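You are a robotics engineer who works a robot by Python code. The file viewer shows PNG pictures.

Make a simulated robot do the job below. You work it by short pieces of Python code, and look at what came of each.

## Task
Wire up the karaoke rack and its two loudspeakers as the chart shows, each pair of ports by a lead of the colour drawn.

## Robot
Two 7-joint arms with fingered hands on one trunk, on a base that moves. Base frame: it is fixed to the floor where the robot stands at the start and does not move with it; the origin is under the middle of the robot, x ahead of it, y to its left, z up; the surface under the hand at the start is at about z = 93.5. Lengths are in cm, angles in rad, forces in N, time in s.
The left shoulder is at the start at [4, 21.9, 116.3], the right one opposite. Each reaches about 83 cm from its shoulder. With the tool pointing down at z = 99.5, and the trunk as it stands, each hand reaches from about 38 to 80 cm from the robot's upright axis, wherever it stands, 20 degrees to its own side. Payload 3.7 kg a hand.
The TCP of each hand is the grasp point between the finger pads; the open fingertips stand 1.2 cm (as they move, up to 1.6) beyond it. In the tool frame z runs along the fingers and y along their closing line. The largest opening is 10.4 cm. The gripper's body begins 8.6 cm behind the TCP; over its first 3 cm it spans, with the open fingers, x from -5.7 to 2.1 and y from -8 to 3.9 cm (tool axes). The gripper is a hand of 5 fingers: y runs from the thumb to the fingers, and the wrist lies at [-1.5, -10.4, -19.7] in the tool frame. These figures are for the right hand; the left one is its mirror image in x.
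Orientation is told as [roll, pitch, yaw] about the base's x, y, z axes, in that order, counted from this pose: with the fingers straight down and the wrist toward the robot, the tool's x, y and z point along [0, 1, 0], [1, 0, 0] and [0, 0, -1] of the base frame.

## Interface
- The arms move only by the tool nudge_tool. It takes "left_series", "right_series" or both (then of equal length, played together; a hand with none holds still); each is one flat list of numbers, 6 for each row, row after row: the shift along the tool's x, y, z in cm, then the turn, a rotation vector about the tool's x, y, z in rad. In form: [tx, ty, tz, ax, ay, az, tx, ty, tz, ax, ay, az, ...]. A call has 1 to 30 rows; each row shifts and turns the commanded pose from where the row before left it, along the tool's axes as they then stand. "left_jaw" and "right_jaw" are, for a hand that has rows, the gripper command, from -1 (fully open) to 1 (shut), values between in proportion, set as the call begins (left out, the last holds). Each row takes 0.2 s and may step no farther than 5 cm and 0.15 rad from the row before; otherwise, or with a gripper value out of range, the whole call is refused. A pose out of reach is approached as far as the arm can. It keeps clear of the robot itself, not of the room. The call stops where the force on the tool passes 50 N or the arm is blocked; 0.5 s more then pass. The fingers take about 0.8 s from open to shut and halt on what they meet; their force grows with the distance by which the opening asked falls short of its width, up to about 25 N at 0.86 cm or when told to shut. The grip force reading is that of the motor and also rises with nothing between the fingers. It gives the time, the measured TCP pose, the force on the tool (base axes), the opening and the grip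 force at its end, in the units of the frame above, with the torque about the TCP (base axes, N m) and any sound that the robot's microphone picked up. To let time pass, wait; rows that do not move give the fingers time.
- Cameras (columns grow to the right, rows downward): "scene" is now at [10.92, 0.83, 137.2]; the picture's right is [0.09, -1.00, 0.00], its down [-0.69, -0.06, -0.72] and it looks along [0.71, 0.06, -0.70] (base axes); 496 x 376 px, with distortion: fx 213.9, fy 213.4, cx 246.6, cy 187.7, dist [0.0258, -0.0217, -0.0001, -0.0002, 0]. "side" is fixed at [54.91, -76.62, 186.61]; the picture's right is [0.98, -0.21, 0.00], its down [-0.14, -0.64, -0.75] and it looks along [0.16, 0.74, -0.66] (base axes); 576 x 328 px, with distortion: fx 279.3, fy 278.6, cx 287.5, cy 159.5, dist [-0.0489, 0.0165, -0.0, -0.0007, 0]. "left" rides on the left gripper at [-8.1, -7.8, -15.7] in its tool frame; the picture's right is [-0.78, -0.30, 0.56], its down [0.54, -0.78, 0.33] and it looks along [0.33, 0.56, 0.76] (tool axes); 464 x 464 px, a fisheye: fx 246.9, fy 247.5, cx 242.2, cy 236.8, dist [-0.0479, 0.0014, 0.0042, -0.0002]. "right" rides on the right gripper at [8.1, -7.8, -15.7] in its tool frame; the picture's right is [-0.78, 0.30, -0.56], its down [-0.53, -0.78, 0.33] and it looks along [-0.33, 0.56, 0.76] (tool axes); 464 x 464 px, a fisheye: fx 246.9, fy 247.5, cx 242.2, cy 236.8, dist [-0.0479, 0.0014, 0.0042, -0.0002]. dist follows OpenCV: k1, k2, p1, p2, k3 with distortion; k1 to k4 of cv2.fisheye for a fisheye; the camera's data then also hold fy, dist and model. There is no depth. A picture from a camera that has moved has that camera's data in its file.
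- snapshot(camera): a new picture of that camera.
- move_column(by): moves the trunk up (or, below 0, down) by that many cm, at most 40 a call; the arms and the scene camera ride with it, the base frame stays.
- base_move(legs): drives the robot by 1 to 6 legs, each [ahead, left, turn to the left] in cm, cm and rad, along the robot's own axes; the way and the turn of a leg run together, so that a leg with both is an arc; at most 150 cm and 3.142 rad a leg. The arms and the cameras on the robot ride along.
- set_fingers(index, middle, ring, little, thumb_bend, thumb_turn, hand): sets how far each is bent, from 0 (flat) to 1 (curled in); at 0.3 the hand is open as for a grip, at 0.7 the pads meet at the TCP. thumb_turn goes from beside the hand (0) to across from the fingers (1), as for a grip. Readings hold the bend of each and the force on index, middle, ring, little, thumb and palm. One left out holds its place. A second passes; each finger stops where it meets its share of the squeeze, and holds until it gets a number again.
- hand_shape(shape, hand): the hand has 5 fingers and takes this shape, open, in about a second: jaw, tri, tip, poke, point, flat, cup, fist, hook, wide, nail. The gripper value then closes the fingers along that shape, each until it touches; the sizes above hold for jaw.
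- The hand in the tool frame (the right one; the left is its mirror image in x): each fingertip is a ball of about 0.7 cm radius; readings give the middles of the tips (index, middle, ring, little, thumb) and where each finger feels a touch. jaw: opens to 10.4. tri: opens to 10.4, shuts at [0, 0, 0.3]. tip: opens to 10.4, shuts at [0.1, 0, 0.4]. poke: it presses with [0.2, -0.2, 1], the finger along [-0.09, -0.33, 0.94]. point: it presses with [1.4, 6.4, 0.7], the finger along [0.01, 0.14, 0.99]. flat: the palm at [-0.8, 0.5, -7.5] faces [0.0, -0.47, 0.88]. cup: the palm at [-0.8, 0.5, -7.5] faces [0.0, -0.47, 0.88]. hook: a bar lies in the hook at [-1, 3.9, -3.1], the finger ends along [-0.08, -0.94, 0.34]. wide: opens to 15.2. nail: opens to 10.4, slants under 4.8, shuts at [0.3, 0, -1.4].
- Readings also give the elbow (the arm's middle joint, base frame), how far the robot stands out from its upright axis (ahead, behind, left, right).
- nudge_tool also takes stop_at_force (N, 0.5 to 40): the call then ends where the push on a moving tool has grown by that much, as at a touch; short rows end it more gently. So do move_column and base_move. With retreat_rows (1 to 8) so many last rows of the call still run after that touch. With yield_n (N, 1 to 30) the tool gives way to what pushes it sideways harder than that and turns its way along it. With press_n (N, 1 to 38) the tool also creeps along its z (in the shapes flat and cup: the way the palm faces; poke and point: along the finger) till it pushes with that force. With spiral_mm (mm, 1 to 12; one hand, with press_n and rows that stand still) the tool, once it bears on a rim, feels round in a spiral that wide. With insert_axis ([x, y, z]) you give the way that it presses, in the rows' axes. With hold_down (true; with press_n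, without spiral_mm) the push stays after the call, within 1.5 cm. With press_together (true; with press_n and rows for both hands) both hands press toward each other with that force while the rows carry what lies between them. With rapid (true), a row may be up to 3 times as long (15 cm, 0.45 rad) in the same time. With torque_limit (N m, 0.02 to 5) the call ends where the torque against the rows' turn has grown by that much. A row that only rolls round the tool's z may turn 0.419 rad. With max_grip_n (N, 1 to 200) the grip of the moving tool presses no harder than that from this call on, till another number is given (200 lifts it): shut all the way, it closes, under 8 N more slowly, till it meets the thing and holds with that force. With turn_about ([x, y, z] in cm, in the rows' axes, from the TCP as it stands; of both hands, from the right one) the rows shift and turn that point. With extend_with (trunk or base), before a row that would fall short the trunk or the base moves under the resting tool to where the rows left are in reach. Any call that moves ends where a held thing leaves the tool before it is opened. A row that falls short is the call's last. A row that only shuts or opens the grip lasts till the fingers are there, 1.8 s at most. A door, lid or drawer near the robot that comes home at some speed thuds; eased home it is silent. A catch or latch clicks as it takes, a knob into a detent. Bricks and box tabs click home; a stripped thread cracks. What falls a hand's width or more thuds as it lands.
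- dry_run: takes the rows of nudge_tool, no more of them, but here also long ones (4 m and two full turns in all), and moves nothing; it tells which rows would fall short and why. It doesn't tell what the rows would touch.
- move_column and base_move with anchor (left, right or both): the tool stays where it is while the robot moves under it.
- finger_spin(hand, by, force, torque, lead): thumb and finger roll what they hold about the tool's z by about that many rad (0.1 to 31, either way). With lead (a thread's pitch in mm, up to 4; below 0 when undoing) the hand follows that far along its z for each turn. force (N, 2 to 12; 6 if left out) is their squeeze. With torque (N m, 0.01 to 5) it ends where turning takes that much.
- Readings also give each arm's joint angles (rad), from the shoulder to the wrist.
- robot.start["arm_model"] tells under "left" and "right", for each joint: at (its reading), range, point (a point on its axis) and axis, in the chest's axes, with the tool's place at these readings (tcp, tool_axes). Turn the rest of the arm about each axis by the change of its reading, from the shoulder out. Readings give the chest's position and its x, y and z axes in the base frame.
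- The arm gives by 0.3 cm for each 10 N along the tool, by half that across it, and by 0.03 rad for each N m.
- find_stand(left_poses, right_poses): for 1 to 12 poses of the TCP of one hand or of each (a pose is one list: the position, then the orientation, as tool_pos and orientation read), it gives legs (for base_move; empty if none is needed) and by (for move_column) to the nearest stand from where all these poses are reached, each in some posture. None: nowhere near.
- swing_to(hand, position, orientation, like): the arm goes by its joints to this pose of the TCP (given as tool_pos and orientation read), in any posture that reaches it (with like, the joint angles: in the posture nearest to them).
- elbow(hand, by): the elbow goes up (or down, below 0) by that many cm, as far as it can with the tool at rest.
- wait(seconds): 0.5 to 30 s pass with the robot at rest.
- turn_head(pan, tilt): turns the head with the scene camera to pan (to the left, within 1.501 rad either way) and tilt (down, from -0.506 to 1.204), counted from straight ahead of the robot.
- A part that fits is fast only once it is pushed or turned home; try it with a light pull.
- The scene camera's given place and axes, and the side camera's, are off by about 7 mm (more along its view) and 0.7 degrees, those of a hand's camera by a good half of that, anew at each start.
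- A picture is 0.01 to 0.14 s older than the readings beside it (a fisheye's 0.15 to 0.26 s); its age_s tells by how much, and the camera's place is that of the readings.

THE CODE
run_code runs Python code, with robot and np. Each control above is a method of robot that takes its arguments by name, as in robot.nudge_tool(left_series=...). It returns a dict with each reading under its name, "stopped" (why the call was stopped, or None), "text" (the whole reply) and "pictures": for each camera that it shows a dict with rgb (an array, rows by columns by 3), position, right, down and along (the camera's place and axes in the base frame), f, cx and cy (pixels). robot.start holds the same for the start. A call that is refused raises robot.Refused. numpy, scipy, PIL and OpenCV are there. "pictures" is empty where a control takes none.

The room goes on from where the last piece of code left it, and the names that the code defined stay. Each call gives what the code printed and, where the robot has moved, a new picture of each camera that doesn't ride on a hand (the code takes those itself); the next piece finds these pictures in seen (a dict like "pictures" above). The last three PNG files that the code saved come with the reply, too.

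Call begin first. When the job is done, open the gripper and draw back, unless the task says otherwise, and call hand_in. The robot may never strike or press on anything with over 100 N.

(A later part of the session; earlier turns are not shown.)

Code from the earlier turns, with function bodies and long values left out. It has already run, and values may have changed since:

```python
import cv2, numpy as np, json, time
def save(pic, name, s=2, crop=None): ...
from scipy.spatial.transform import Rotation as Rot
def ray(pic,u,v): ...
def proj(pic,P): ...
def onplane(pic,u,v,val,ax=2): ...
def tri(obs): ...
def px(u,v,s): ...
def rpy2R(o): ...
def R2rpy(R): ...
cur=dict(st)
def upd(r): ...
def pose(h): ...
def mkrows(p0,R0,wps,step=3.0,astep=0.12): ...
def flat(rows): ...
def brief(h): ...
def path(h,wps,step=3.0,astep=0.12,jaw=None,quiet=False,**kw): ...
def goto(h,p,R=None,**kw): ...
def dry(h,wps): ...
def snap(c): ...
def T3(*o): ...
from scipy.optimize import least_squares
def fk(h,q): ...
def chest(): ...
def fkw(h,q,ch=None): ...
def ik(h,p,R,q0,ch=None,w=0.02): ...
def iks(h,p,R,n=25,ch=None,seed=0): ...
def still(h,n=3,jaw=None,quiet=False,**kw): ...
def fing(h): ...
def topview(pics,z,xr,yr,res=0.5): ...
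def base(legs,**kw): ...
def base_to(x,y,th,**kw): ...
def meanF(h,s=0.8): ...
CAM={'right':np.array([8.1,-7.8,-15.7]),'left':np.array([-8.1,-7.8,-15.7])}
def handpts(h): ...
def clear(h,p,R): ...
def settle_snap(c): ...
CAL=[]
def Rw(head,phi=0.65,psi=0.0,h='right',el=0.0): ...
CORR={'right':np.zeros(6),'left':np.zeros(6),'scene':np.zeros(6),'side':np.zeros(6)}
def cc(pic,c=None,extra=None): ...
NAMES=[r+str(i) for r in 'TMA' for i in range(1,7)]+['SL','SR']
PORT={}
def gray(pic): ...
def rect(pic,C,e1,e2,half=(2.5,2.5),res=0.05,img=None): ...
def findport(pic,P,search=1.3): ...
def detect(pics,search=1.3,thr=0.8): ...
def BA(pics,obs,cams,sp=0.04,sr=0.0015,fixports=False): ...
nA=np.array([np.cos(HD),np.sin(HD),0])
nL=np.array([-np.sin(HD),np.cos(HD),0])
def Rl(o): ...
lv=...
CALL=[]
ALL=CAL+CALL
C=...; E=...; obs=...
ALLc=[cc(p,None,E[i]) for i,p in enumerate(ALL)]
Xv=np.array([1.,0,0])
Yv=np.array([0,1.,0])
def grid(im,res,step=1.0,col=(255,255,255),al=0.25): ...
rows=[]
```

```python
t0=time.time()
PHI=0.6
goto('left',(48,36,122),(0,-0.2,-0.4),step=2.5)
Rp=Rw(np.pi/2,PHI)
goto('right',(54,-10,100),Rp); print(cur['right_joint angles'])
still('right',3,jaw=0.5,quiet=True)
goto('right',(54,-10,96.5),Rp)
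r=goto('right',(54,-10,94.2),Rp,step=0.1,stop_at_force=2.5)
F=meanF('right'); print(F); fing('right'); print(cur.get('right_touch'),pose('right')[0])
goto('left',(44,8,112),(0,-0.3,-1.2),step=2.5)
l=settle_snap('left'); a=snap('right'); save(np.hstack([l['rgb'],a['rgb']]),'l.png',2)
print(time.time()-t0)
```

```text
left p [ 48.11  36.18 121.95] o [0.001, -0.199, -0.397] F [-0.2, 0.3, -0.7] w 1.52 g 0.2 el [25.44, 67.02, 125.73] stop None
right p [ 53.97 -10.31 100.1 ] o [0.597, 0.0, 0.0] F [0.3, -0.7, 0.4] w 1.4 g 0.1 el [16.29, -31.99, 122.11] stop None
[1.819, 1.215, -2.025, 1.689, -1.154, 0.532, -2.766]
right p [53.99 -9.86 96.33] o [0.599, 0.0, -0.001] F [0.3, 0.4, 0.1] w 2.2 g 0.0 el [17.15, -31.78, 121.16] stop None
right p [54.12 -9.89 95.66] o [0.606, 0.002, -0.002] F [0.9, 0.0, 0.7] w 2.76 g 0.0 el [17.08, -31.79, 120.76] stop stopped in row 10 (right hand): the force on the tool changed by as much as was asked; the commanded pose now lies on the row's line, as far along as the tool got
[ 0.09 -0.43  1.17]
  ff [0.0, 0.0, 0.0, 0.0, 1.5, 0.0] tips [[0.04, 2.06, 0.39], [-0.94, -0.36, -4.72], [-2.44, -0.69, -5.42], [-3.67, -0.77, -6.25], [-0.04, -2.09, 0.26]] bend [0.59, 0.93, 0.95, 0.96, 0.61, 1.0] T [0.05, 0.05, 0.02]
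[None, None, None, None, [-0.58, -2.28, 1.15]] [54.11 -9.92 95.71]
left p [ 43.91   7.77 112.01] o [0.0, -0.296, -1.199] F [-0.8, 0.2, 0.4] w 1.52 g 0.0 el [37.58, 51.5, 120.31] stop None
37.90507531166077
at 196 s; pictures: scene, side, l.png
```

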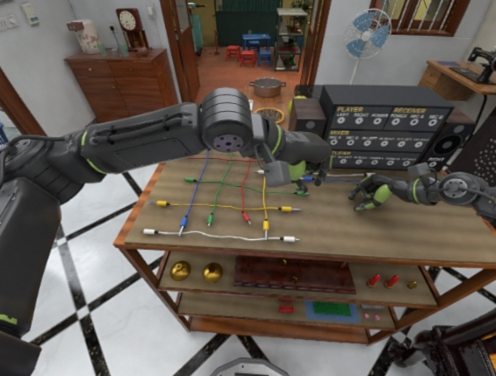

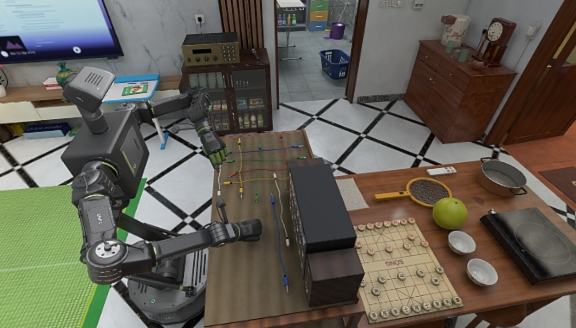

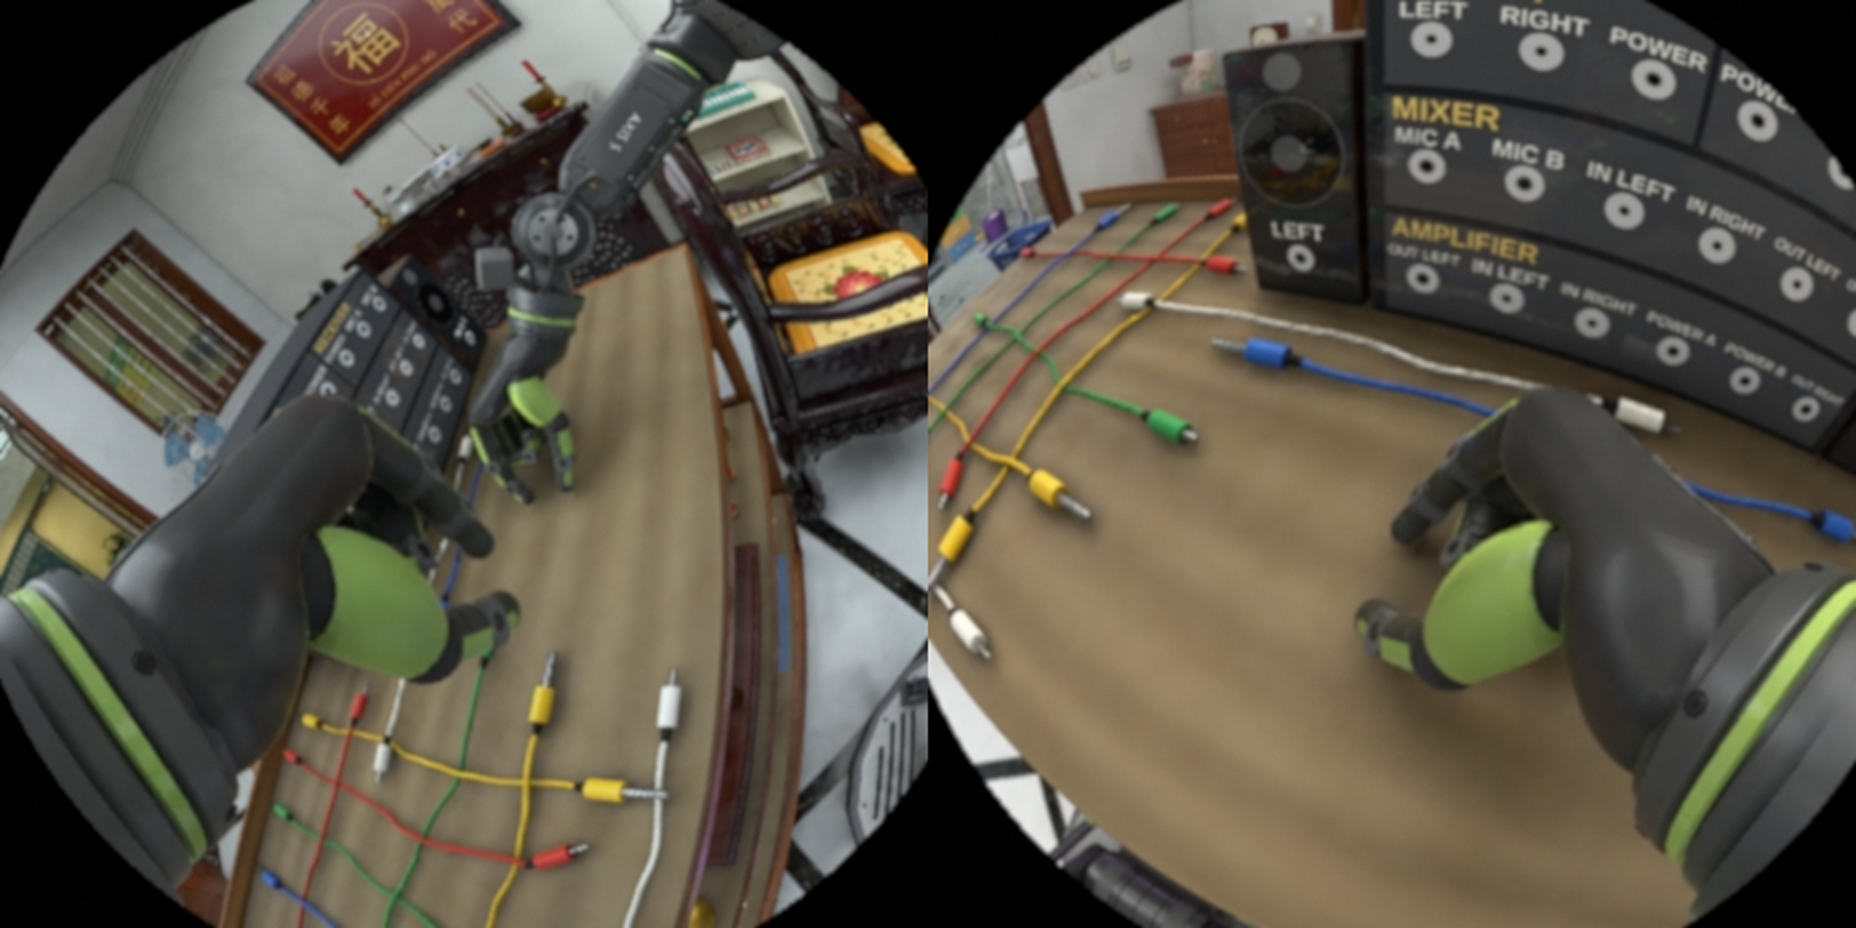

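```python
ZT=94.43
goto('right',(54,-10,102),Rp)
goto('left',(46,30,120),(0,-0.1,-0.6),step=2.5)
def colmap(rgb,col):
    f=rgb.astype(np.float32)+1; s=f.sum(-1); r,g,b=f[...,0]/s,f[...,1]/s,f[...,2]/s
    if col=='blue': m=(b-r+0.10)/0.42
    if col=='green': m=(g-r+0.04)/0.30
    if col=='red': m=(r-g-0.06)/0.36
    if col=='yellow': m=(0.25-b)/0.16*np.clip((s-120)/120,0,1)*np.clip((0.25-np.abs(r-g-0.08))/0.12,0,1)
    if col=='white': m=np.clip((b-r+0.15)/0.11,0,1)*np.clip((s-200)/180,0,1)*np.clip((0.1-np.abs(b-g))/0.05,0,1)
    return np.clip(m,0,1)
RAD={'blue':0.75,'yellow':0.75,'green':0.65,'red':0.65,'white':0.65}
PIN={'blue':3.0,'yellow':3.0,'green':0.95,'red':1.4,'white':1.4}
BL=2.8
def circ(C,a,r,n=24):
    e1=np.cross(a,[0.01,0.02,1]); e1/=np.linalg.norm(e1); e2=np.cross(a,e1); t=np.linspace(0,2*np.pi,n,endpoint=False)
    return C+r*(np.cos(t)[:,None]*e1+np.sin(t)[:,None]*e2)
def hull(pic,C,a,s0,s1,r):
    uv=proj(pic,np.vstack([circ(C+a*s0,a,r),circ(C+a*s1,a,r)]))
    idx=cv2.convexHull(uv.astype(np.float32),returnPoints=False)[:,0]
    return uv[idx]
def sdf(H,G):
    e=np.roll(H,-1,0)-H; n=np.stack([e[:,1],-e[:,0]],1); n/=np.linalg.norm(n,axis=1,keepdims=True)+1e-12
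    if ((H.mean(0)-H)*n).sum(1).mean()>0: n=-n
    return (G@n.T-(H*n).sum(1)).max(1)
def soft(d,s=0.55): return 1/(1+np.exp(np.clip(d/s,-30,30)))
def adir(hd,el): return np.array([np.cos(hd)*np.cos(el),np.sin(hd)*np.cos(el),np.sin(el)])
def fitplug(pics,col,C0,hd0,freez=False,el0=0.0):
    r=RAD[col]; x=np.array([C0[0],C0[1],C0[2] if len(C0)>2 else ZT+r,hd0,el0],float); z0=x[2]
    maps=[colmap(p['rgb'],col) for p in pics]
    for mg,s in ((1.2,2.0),(0.5,0.9),(0.35,0.6)):
        G=[];Vv=[]
        for p,m in zip(pics,maps):
            H=hull(p,x[:3],adir(x[3],x[4]),-BL/2-mg,BL/2+mg,r+mg)
            x0,y0=np.maximum(np.floor(H.min(0)),0).astype(int); x1,y1=np.minimum(np.ceil(H.max(0)),[m.shape[1]-1,m.shape[0]-1]).astype(int)
            g=np.stack(np.meshgrid(np.arange(x0,x1+1),np.arange(y0,y1+1)),-1).reshape(-1,2)
            g=g[sdf(H,g)<0]; mm=cv2.GaussianBlur(m,(0,0),s*1.2) if s>1 else m
            v=mm[g[:,1],g[:,0]]; v=np.clip(v/max(np.percentile(v,85),0.3),0,1)
            G.append(g); Vv.append(v)
        def f(y):
            res=[soft(sdf(hull(p,y[:3],adir(y[3],y[4]),-BL/2,BL/2,r),g),s)-v for p,g,v in zip(pics,G,Vv)]
            k=0.3 if freez else 300
            return np.concatenate(res+[[k*(y[2]-z0),k*(y[4]-el0)]])
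        sol=least_squares(f,x,diff_step=None,x_scale=[.1,.1,.1,.05,.05]); x=sol.x
    return x,float(np.sqrt(np.mean(sol.fun**2)))
def overlay(pic,C,a,col,half=4.0,size=400,center=None):
    center=C+a*0.8 if center is None else center
    uv=proj(pic,center); d=np.linalg.norm(center-pic['position']); hp=half*pic['f']/d; s=size/(2*hp)
    M=np.array([[s,0,size/2-s*uv[0]],[0,s,size/2-s*uv[1]]])
    im=cv2.warpAffine(pic['rgb'],M,(size,size),flags=cv2.INTER_CUBIC)
    pr={'blue':.32,'yellow':.32,'green':.275,'red':.17,'white':.17}[col]
    for s0,s1,r in((-BL/2,BL/2,RAD[col]),(BL/2,BL/2+PIN[col],pr)):
        H=hull(pic,C,a,s0,s1,r)@M[:,:2].T+M[:,2]
        cv2.polylines(im,[(H*16).astype(np.int32)],True,(255,0,255),1,cv2.LINE_AA,4)
    return im
ims=[]
for col,C0,hd,ids in [('blue',(64.8,1.5),np.pi/2,(5,8,12,15)),('green',(58.2,4.7),-np.pi/2,(4,8,12,15)),('white',(67,-20),-np.pi/2,(0,2,6,7))]:
    pp=[ALLc[i] for i in ids]
    x,e=fitplug(pp,col,C0,hd,freez=True); print(col,x,e)
    ims.append(np.hstack([overlay(p,x[:3],adir(x[3],x[4]),col) for p in pp]))
save(np.vstack(ims),'r.png',1)
for nm,q0 in (('A',np.array([1.8,1.0,-2.0,1.7,-1.6,0.8,-2.0])),('B',np.array([1.8,1.0,-2.0,1.7,1.6,-0.8,1.1]))):
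  for P in [(48,18,95.7),(62,2,95.7),(50,-15,95.7)]:
    out=[]; q=q0
    for hd in (0,45,90,135,180):
        q,e=ik('right',np.array(P,float),Rw(np.radians(hd),PHI),q); out.append((hd,round(e,1),np.round(q[4:],1).tolist()))
    print(nm,P,out)
```

```text
right p [ 53.94  -9.87 101.79] o [0.599, 0.004, -0.001] F [-0.2, 0.1, -0.6] w 2.41 g 0.0 el [16.03, -31.98, 122.46] stop None
left p [ 45.98  29.98 119.81] o [-0.002, -0.097, -0.608] F [-0.4, -0.1, -1.0] w 1.52 g 0.0 el [29.04, 63.83, 126.07] stop None
blue [64.47  1.37 95.26  1.66  0.16] 0.12187323957568874
green [57.9   4.39 95.22 -1.44 -0.4 ] 0.12363676496289165
white [ 66.63 -19.67  95.18  -1.6   -0.03] 0.18856857870815777
A (48, 18, 95.7) [(0, np.float64(0.0), [-1.8, 1.8, 0.4]), (45, np.float64(0.0), [-2.3, 1.3, 0.1]), (90, np.float64(0.0), [-2.9, 0.6, -0.4]), (135, np.float64(0.0), [-2.9, -0.4, -0.9]), (180, np.float64(2.2), [-2.9, -1.3, -1.3])]
A (62, 2, 95.7) [(0, np.float64(0.0), [-2.2, 1.6, -0.1]), (45, np.float64(0.0), [-2.5, 1.0, -0.6]), (90, np.float64(0.4), [-2.9, -0.1, -0.6]), (135, np.float64(0.3), [-2.9, -1.3, -0.9]), (180, np.float64(7.6), [-2.9, -1.8, -1.4])]
A (50, -15, 95.7) [(0, np.float64(0.0), [-2.5, 1.7, -0.2]), (45, np.float64(0.0), [-2.6, 0.9, -1.0]), (90, np.float64(0.0), [-1.1, 0.6, -3.0]), (135, np.float64(10.4), [-1.6, 1.5, -3.0]), (180, np.float64(22.0), [-1.5, 2.0, -3.0])]
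B (48, 18, 95.7) [(0, np.float64(5.6), [0.9, -2.0, 3.0]), (45, np.float64(0.0), [0.6, -1.7, 2.8]), (90, np.float64(0.0), [0.6, -0.7, 2.2]), (135, np.float64(0.0), [0.2, 0.4, 2.2]), (180, np.float64(0.0), [0.1, 1.3, 2.0])]
B (62, 2, 95.7) [(0, np.float64(0.0), [0.9, -1.6, 3.0]), (45, np.float64(0.0), [0.7, -1.0, 2.5]), (90, np.float64(0.0), [1.6, -0.5, 0.8]), (135, np.float64(0.0), [2.1, -1.4, -0.6]), (180, np.float64(6.3), [2.2, -1.8, -1.3])]
B (50, -15, 95.7) [(0, np.float64(0.0), [0.7, -1.7, 2.9]), (45, np.float64(0.0), [0.5, -0.9, 2.2]), (90, np.float64(0.0), [2.0, -0.6, 0.2]), (135, np.float64(0.0), [2.3, -1.4, -0.7]), (180, np.float64(0.9), [2.9, -2.0, -1.6])]
at 200 s; pictures: scene, side, r.png
```

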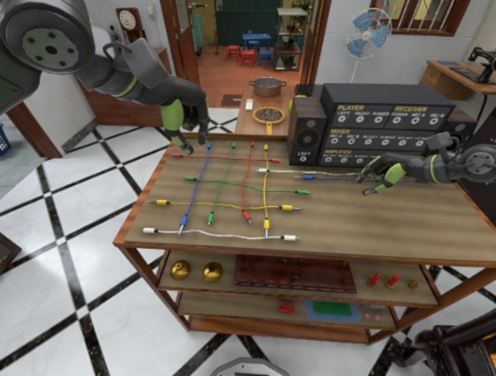

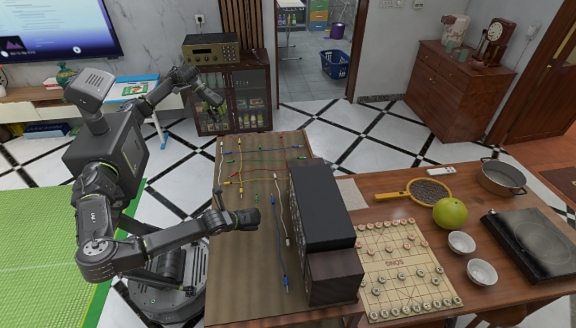

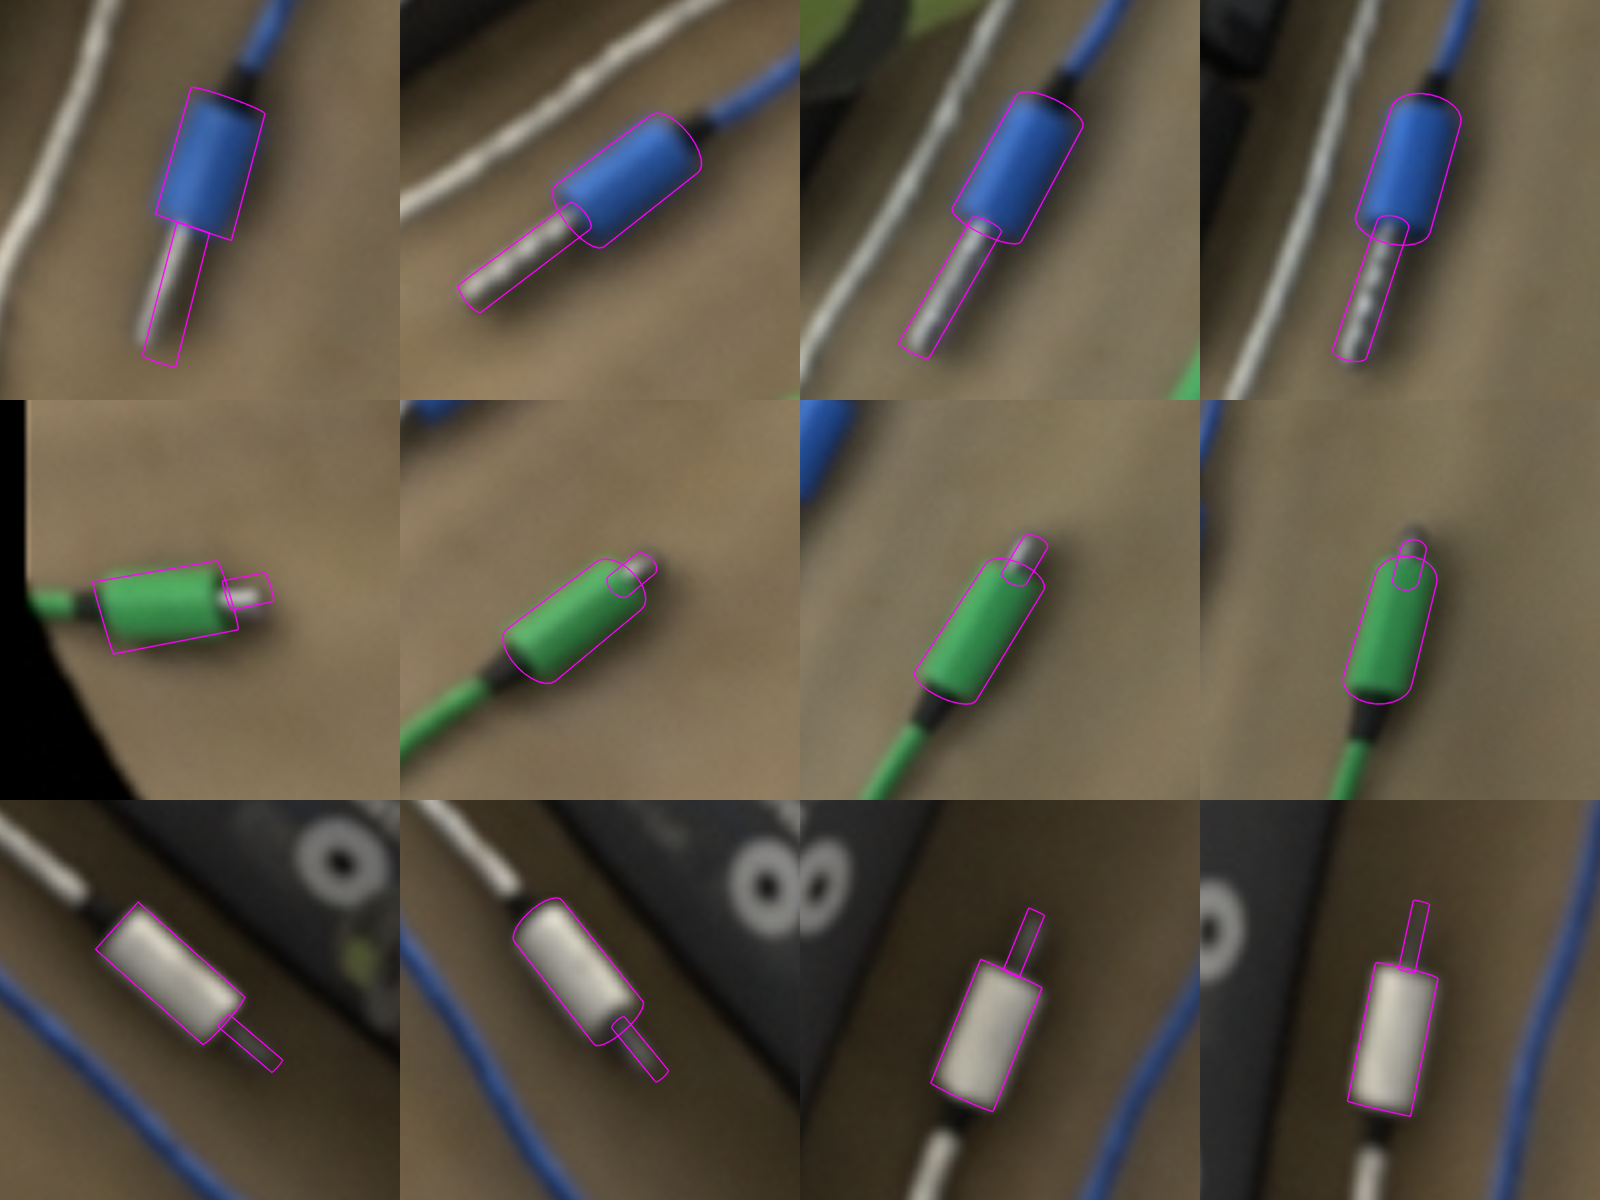

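```python
RAD={'blue':0.72,'yellow':0.72,'green':0.6,'red':0.6,'white':0.6}; BL=2.7; ZT=94.53
def fine(h,p,R,n=2,tol=0.06,**kw):
    for i in range(n):
        q,Q=pose(h)
        if np.linalg.norm(q-p)<tol and np.linalg.norm(Rot.from_matrix(Q.T@R).as_rotvec())<0.006: break
        goto(h,p,R,quiet=True,**kw)
def pickpose(x,back=0.4,z=95.78,psi=0.0):
    a=adir(x[3],0); p=x[:3]-a*back; p[2]=z; return p,Rw(x[3],PHI,psi)
x,e=fitplug([ALLc[i] for i in (5,8,12,15)],'blue',(64.5,1.4),1.62); print(x,e)
p,R=pickpose(x)
print(clear('right',p,R))
dry('right',[(p+[0,0,5],R),(p,R)])
goto('right',p+[0,0,5],R,jaw=0.48); print(cur['right_joint angles'])
a=cc(settle_snap('right'))
x2,e=fitplug([a],'blue',x[:2],x[3]); print(x2,e)
save(np.hstack([cv2.resize(a['rgb'],(800,800),interpolation=cv2.INTER_CUBIC),overlay(a,x2[:3],adir(x2[3],0),'blue',size=800)]),'r.png',1)
```

```text
[64.48  1.36 95.25  1.53  0.  ] 0.10163982394501525
(1.8, 0.5)
every row is in reach
right fingertips at the last pose, as now bent (base frame): [[66.5, 1.1, 95.7], [64.0, -2.4, 99.4], [63.6, -4.1, 99.1], [63.4, -5.4, 99.1], [62.4, 1.3, 95.6]]
right p [ 64.49   0.97 100.92] o [0.599, 0.0, -0.043] F [-0.6, -0.9, -0.3] w 2.81 g 0.1 el [27.78, -23.66, 124.15] stop None
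[1.785, 0.763, -2.023, 1.421, -1.279, 0.447, -2.407]
[64.56  1.46 95.25  1.55  0.  ] 0.3479299006780326
at 203 s; pictures: scene, side, r.png
```

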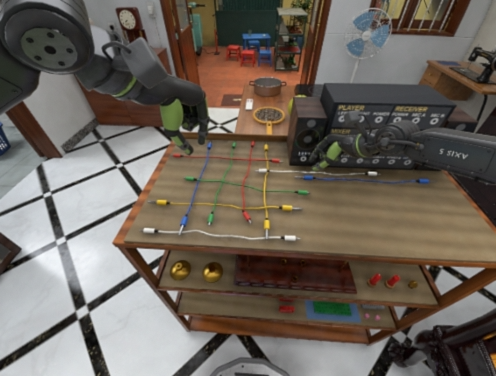

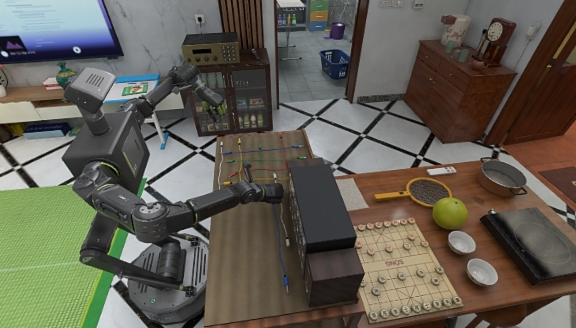

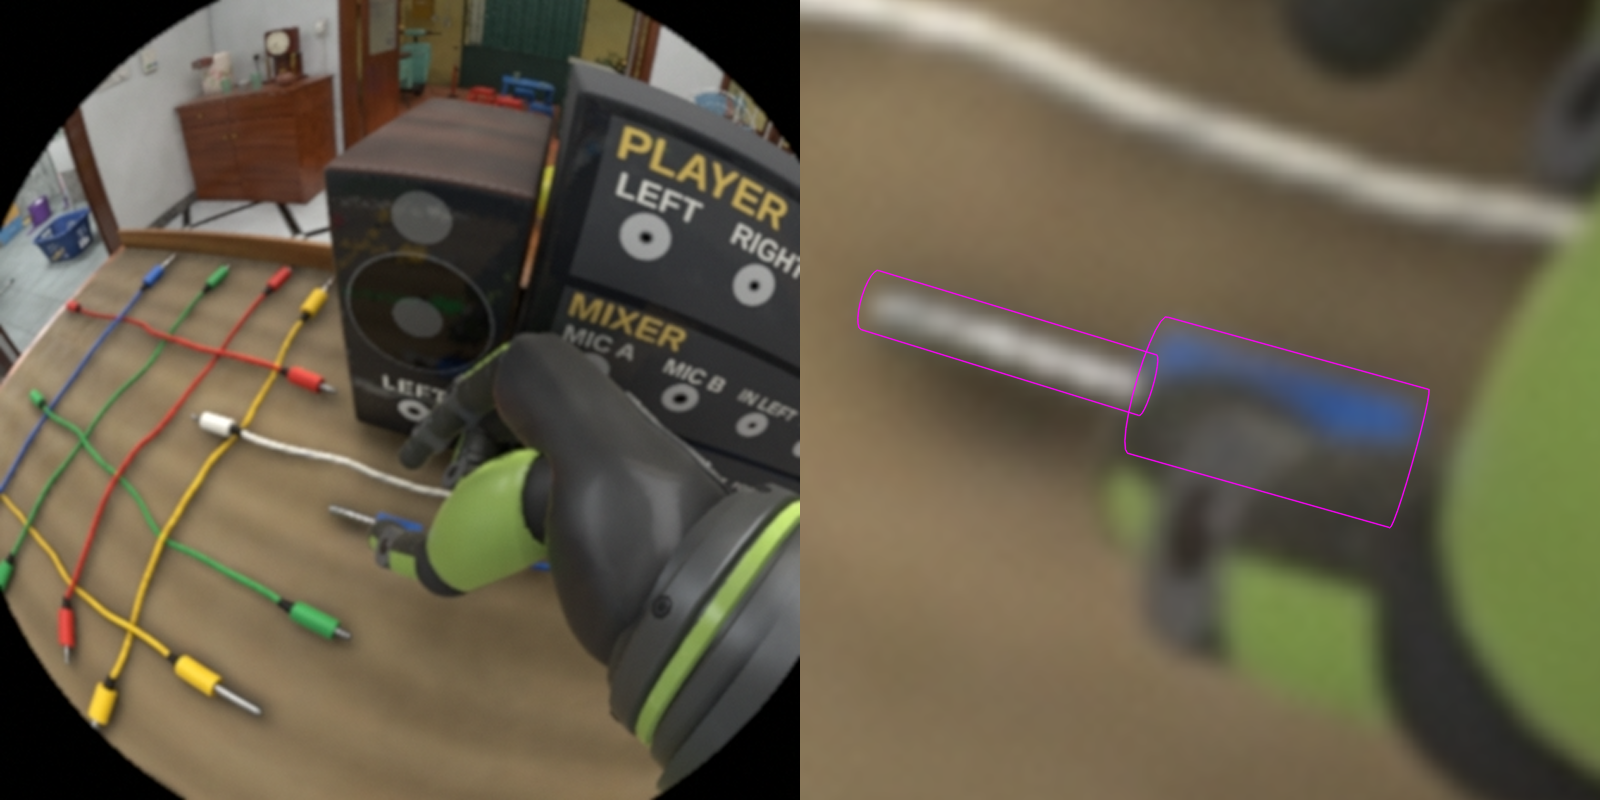

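```python
goto('right',p+[0,0,1.2],R,step=1.0,stop_at_force=4); fine('right',p+[0,0,1.0],R)
r=goto('right',p+[0,0,-0.1],R,step=0.15,stop_at_force=2.5)
print(meanF('right',0.5),cur.get('right_touch')); fing('right')
a0=cc(snap('right'))
r=still('right',6,jaw=1,max_grip_n=6); fing('right'); print(r.get('right_touch'),r['right_mean force'])
a1=cc(snap('right'))
save(np.hstack([overlay(q,x[:3],adir(x[3],0),'blue',size=700) for q in (a0,a1)]),'r.png',1)
```

```text
right p [64.58  0.98 97.08] o [0.599, 0.0, -0.043] F [0.0, -0.3, 0.3] w 2.81 g 0.0 el [28.43, -23.52, 122.51] stop None
right p [64.5   0.82 95.69] o [0.599, 0.0, -0.043] F [1.1, -0.3, -0.9] w 2.81 g 0.2 el [28.76, -23.34, 121.95] stop None
[ 0.12 -0.03  0.37] [None, None, None, None, [-0.58, -2.26, 1.14]]
  ff [0.0, 0.0, 0.1, 0.1, 0.0, 0.1] tips [[0.04, 2.06, 0.39], [-0.94, -0.36, -4.72], [-2.44, -0.69, -5.42], [-3.55, -0.87, -6.18], [-0.05, -2.22, 0.26]] bend [0.59, 0.93, 0.95, 0.96, 0.58, 1.0] T [0.03, -0.03, -0.02]
right p [64.49  0.81 95.72] o [0.599, 0.0, -0.043] F [-0.4, -0.6, 0.6] w 0.7 g 5.8 el [28.75, -23.31, 121.62] stop None
  ff [4.9, 0.0, 0.0, 0.1, 5.7, 0.0] tips [[0.23, 0.79, 0.43], [-0.8, -0.33, -5.87], [-2.49, -0.54, -6.36], [-3.73, -0.63, -7.03], [-0.06, -1.48, 0.33]] bend [0.68, 1.0, 1.0, 1.0, 0.65, 1.0] T [0.03, 0.01, 0.03]
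[[0.13, 0.27, 0.48], None, None, None, [0.01, -0.87, 0.45]] [0.06, -0.09, 0.6]
at 212 s; pictures: scene, side, r.png
```

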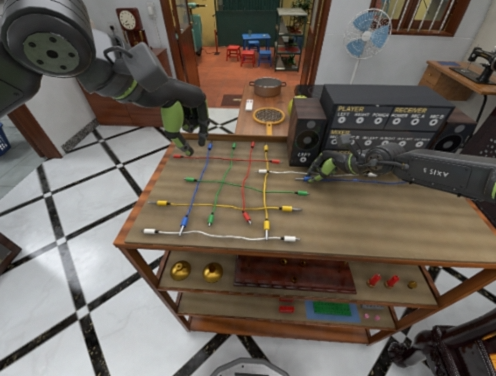

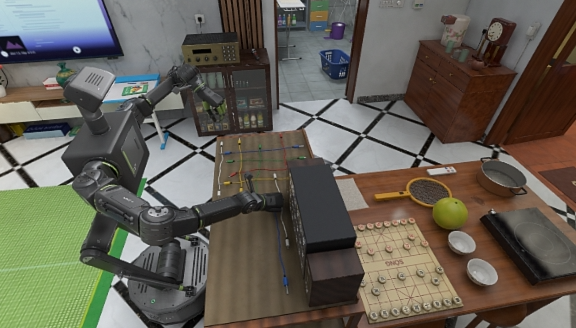

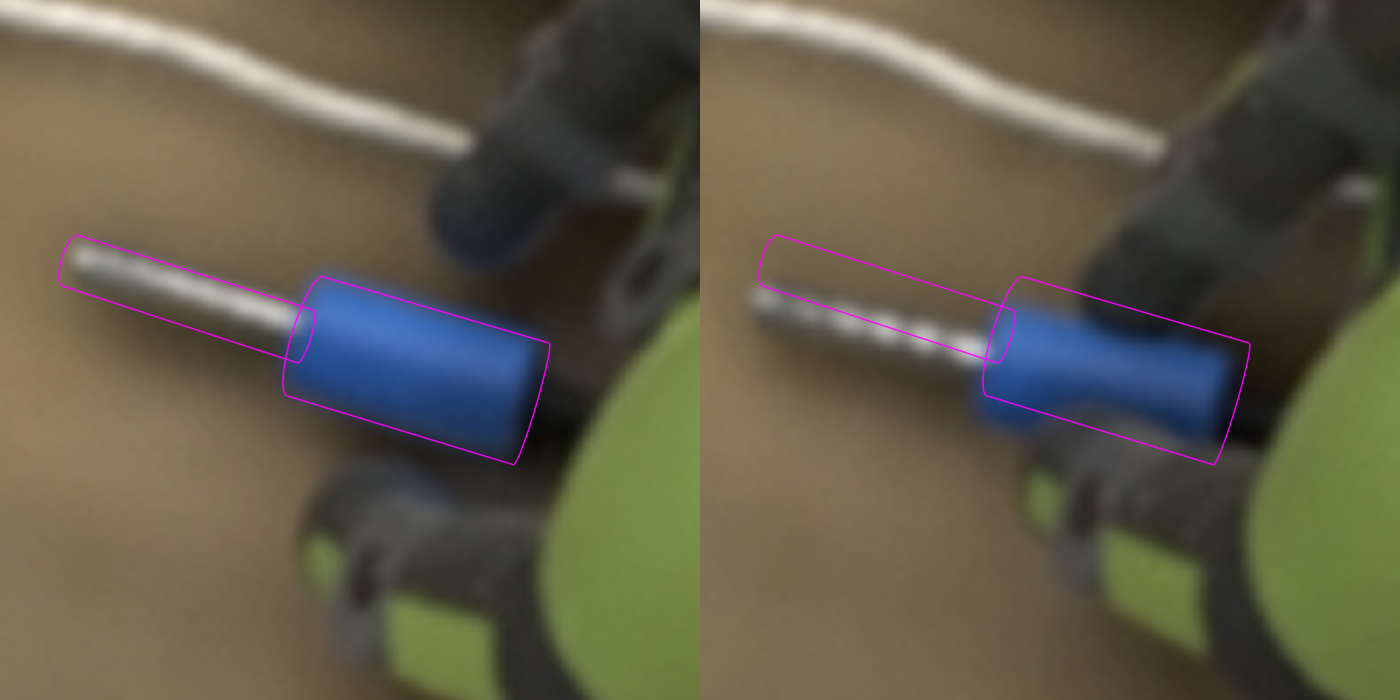

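```python
p0,R0=pose('right')
goto('right',p0+[0,0,0.3],R,step=0.15,jaw=1,max_grip_n=8)
r=still('right',4,jaw=1,max_grip_n=15); fing('right'); print(r.get('right_touch'))
b0=cc(snap('right'))
goto('right',p0+[-2,0,5],R,step=0.8)
r=still('right',3); fing('right'); print(r.get('right_touch'),r['right_mean force'])
b1=cc(snap('right'))
def nominal(pic,back=0.4,dz=-0.45):
    p,R=pic['tp'],pic['tR']; a=R@np.array([np.cos(PHI),0,np.sin(PHI)]); u=R@np.array([np.sin(PHI),0,-np.cos(PHI)])
    return p+a*back+u*dz,a
save(np.hstack([overlay(q,*nominal(q),'blue',size=600) for q in (a1,b0,b1)]),'r.png',1)
```

```text
right p [64.48  0.93 96.08] o [0.599, -0.002, -0.043] F [-0.2, 0.1, -0.2] w 0.65 g 8.2 el [28.83, -23.43, 121.66] stop None
right p [64.54  0.81 96.31] o [0.607, -0.01, -0.044] F [-0.1, -0.1, 3.3] w 0.4 g 4.6 el [28.67, -23.76, 121.64] stop None
  ff [3.8, 0.1, 0.0, 0.0, 4.6, 0.0] tips [[0.27, 0.31, 0.3], [-0.76, -0.4, -4.85], [-2.47, -0.72, -5.63], [-3.6, -0.75, -6.26], [0.02, -0.87, 0.25]] bend [0.71, 0.94, 0.96, 0.97, 0.67, 1.0] T [0.01, 0.01, 0.04]
[[-0.09, 0.14, 0.64], None, None, None, [-0.16, -0.48, 0.46]]
right p [63.93  0.86 97.19] o [0.607, -0.005, -0.047] F [0.1, 0.1, 0.1] w 0.0 g 7.7 el [28.11, -24.15, 122.63] stop stopped in row 4 (right hand): the held thing left the tool; the commanded pose is now the measured one
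right p [63.83  1.02 97.18] o [0.607, -0.005, -0.043] F [-0.1, 0.0, 0.8] w 0.0 g 14.9 el [28.29, -24.14, 122.79] stop None
  ff [0.0, 0.0, 0.1, 0.0, 0.0, 0.0] tips [[0.21, 0.3, 0.41], [-0.8, -0.41, -5.41], [-2.52, -0.6, -6.22], [-3.58, -0.75, -6.72], [-0.18, -0.62, 0.32]] bend [0.7, 0.97, 0.99, 1.0, 0.7, 1.0] T [-0.03, -0.01, 0.02]
None [0.04, 0.19, -0.11]
at 216 s; pictures: scene, side, r.png
```

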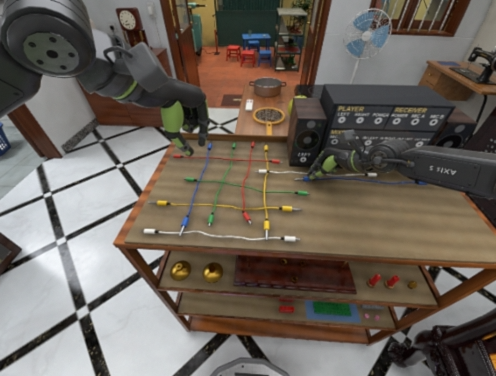

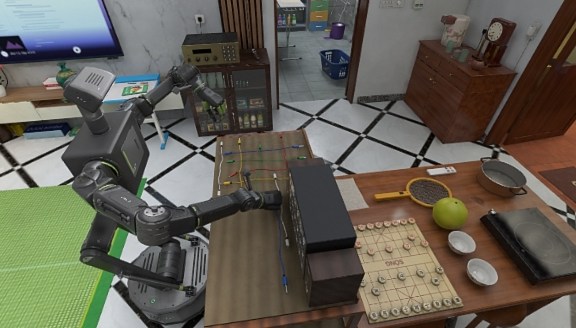

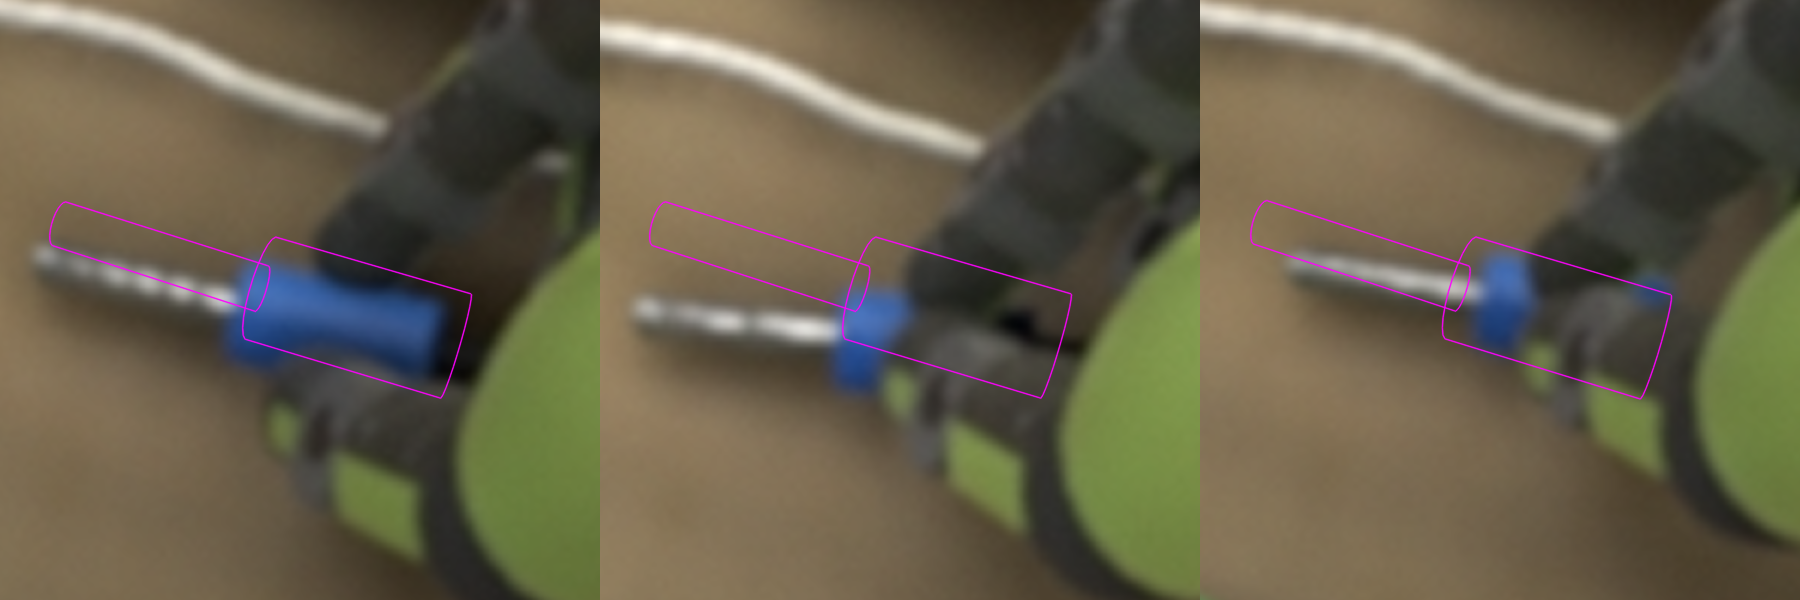

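```python
still('right',3,jaw=0.5,quiet=True)
goto('right',(56,-4,106),R)
upd(robot.hand_shape(shape='nail',hand='right')); fing('right')
goto('left',(50,14,104),(0,-0.5,-1.45),step=2.5)
ims=[]
for j in (0.2,0.4,0.5,0.6,0.7,0.8,1.0):
    still('right',4,jaw=j,quiet=True,max_grip_n=5); t=np.array(cur['right_fingertips']); print(j,cur['right_gripper_width'],t[0],t[4],t[1],cur['right_bend'])
    if j in(0.5,0.7,1.0): ims.append((cc(snap('left')),cc(snap('right'))))
def crop(pic,center,half=5.0,size=500):
    uv=proj(pic,center); d=np.linalg.norm(center-pic['position']); hp=half*pic['f']/d; s=size/(2*hp)
    M=np.array([[s,0,size/2-s*uv[0]],[0,s,size/2-s*uv[1]]])
    return cv2.warpAffine(pic['rgb'],M,(size,size),flags=cv2.INTER_CUBIC)
P=pose('right')[0]
save(np.vstack([np.hstack([crop(a,P,6) for a,b in ims]),np.hstack([crop(b,P,6) for a,b in ims])]),'r.png',1)
```

```text
right p [ 55.84  -3.96 106.21] o [0.598, -0.001, -0.048] F [0.2, -0.4, 0.1] w 2.43 g 0.1 el [19.25, -30.19, 126.27] stop None
  ff [0.0, 0.1, 0.0, 0.0, 0.0, 0.0] tips [[-0.02, 5.74, 0.2], [-0.9, -0.25, -4.73], [-2.52, -0.64, -5.51], [-3.59, -0.76, -6.18], [0.04, -5.83, 0.22]] bend [0.31, 0.93, 0.95, 0.96, 0.31, 0.98] T [0.04, 0.0, 0.02]
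left p [ 49.98  13.93 104.01] o [0.0, -0.502, -1.449] F [-1.0, -0.4, 0.1] w 1.52 g 0.0 el [33.66, 57.06, 110.85] stop None
0.2 4.18 [ 0.13  2.86 -1.38] [ 0.13 -2.91 -1.54] [-0.92 -0.33 -4.72] [0.63, 0.93, 0.95, 0.96, 0.42, 1.0]
0.4 3.08 [ 0.32  2.27 -1.38] [ 0.27 -2.38 -1.52] [-0.92 -0.33 -4.72] [0.7, 0.93, 0.95, 0.96, 0.5, 1.0]
0.5 2.57 [ 0.2   2.04 -1.36] [ 0.19 -2.14 -1.52] [-0.92 -0.33 -4.72] [0.71, 0.93, 0.95, 0.96, 0.5, 1.0]
0.6 2.04 [ 0.26  1.85 -1.35] [ 0.2  -1.79 -1.48] [-0.92 -0.33 -4.72] [0.72, 0.93, 0.95, 0.96, 0.5, 1.0]
0.7 1.52 [ 0.29  1.46 -1.23] [ 0.27 -1.58 -1.49] [-0.85 -0.34 -4.83] [0.73, 0.93, 0.95, 0.96, 0.5, 1.0]
0.8 1.1 [ 0.32  1.31 -1.43] [ 0.24 -1.21 -1.49] [-0.84 -0.48 -4.73] [0.74, 0.93, 0.95, 0.96, 0.5, 1.0]
1.0 0.0 [ 0.42  0.25 -1.34] [ 0.31 -0.82 -1.45] [-0.77 -0.43 -5.38] [0.76, 0.97, 0.99, 1.0, 0.5, 1.0]
at 233 s; pictures: scene, side, r.png
```

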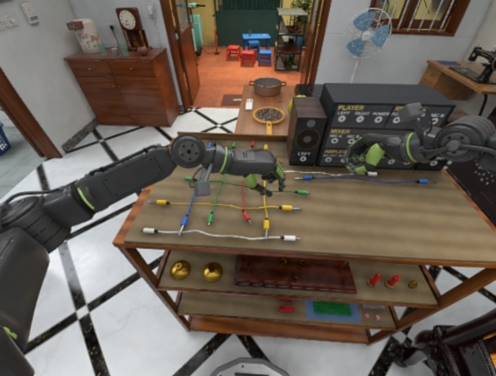

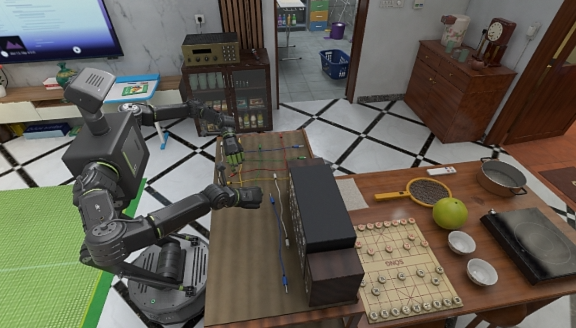

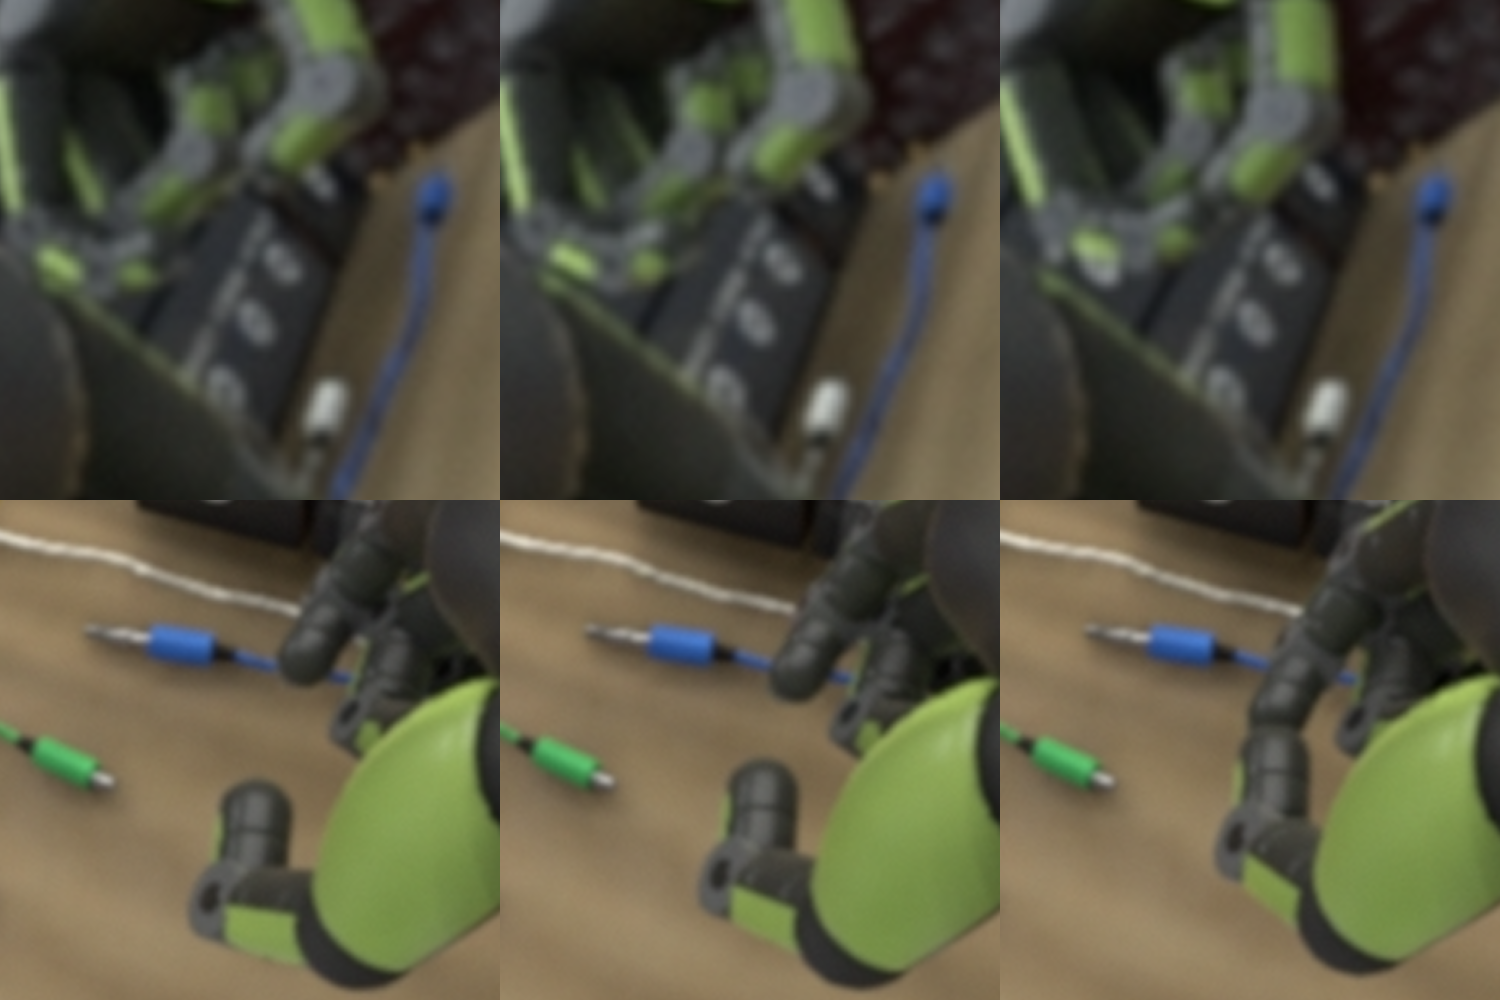

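```python
goto('left',(46,22,112),(0,-0.3,-1.2),step=2.5)
upd(robot.hand_shape(shape='tip',hand='right')); still('right',4,jaw=0.75,quiet=True)
for psi in (0.35,0.15):
    R=Rw(np.pi/2,PHI,psi); print('y axis',R[:,1])
    goto('right',(54,-10,97),R,quiet=True)
    r=goto('right',(54,-10,94.5),R,step=0.1,stop_at_force=2.5,quiet=True)
    F=meanF('right',0.5); q,Q=pose('right'); t=cur.get('right_touch'); print(psi,q,F,cur['right_finger forces'],t)
    print('  touch z',[np.round(q+Q@np.array(k),2) for k in (t or []) if k]); print('  tips z',[(q+Q@np.array(cur['right_fingertips'][i]))[2].round(2) for i in (0,4)])
goto('right',(54,-10,99),Rw(np.pi/2,PHI))
```

```text
left p [ 45.9   21.89 111.85] o [0.002, -0.301, -1.203] F [1.0, -0.6, 0.0] w 1.52 g 0.0 el [30.37, 63.36, 119.29] stop None
y axis [ 0.94 -0.   -0.34]
0.35 [53.89 -9.95 96.13] [-0.4   0.39  2.47] [2.4, 0.0, 0.0, 0.0, 0.0, 0.1] [[-0.46, 1.35, 1.13], None, None, None, None]
  touch z [array([54.76, -9.7 , 94.55])]
  tips z [np.float64(95.4), np.float64(96.44)]
y axis [ 0.99 -0.   -0.15]
0.15 [ 54.08 -10.04  95.85] [-0.16  0.27  0.06] [0.0, 0.0, 0.1, 0.0, 0.0, 0.0] [[-0.46, 1.35, 1.13], None, None, None, None]
  touch z [array([55.24, -9.78, 94.47])]
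  tips z [np.float64(95.36), np.float64(95.87)]
right p [54.04 -9.93 98.96] o [0.602, 0.002, -0.001] F [-0.9, 0.9, 0.8] w 1.21 g 0.0 el [16.53, -32.09, 121.68] stop None
at 249 s; pictures: scene, side
```

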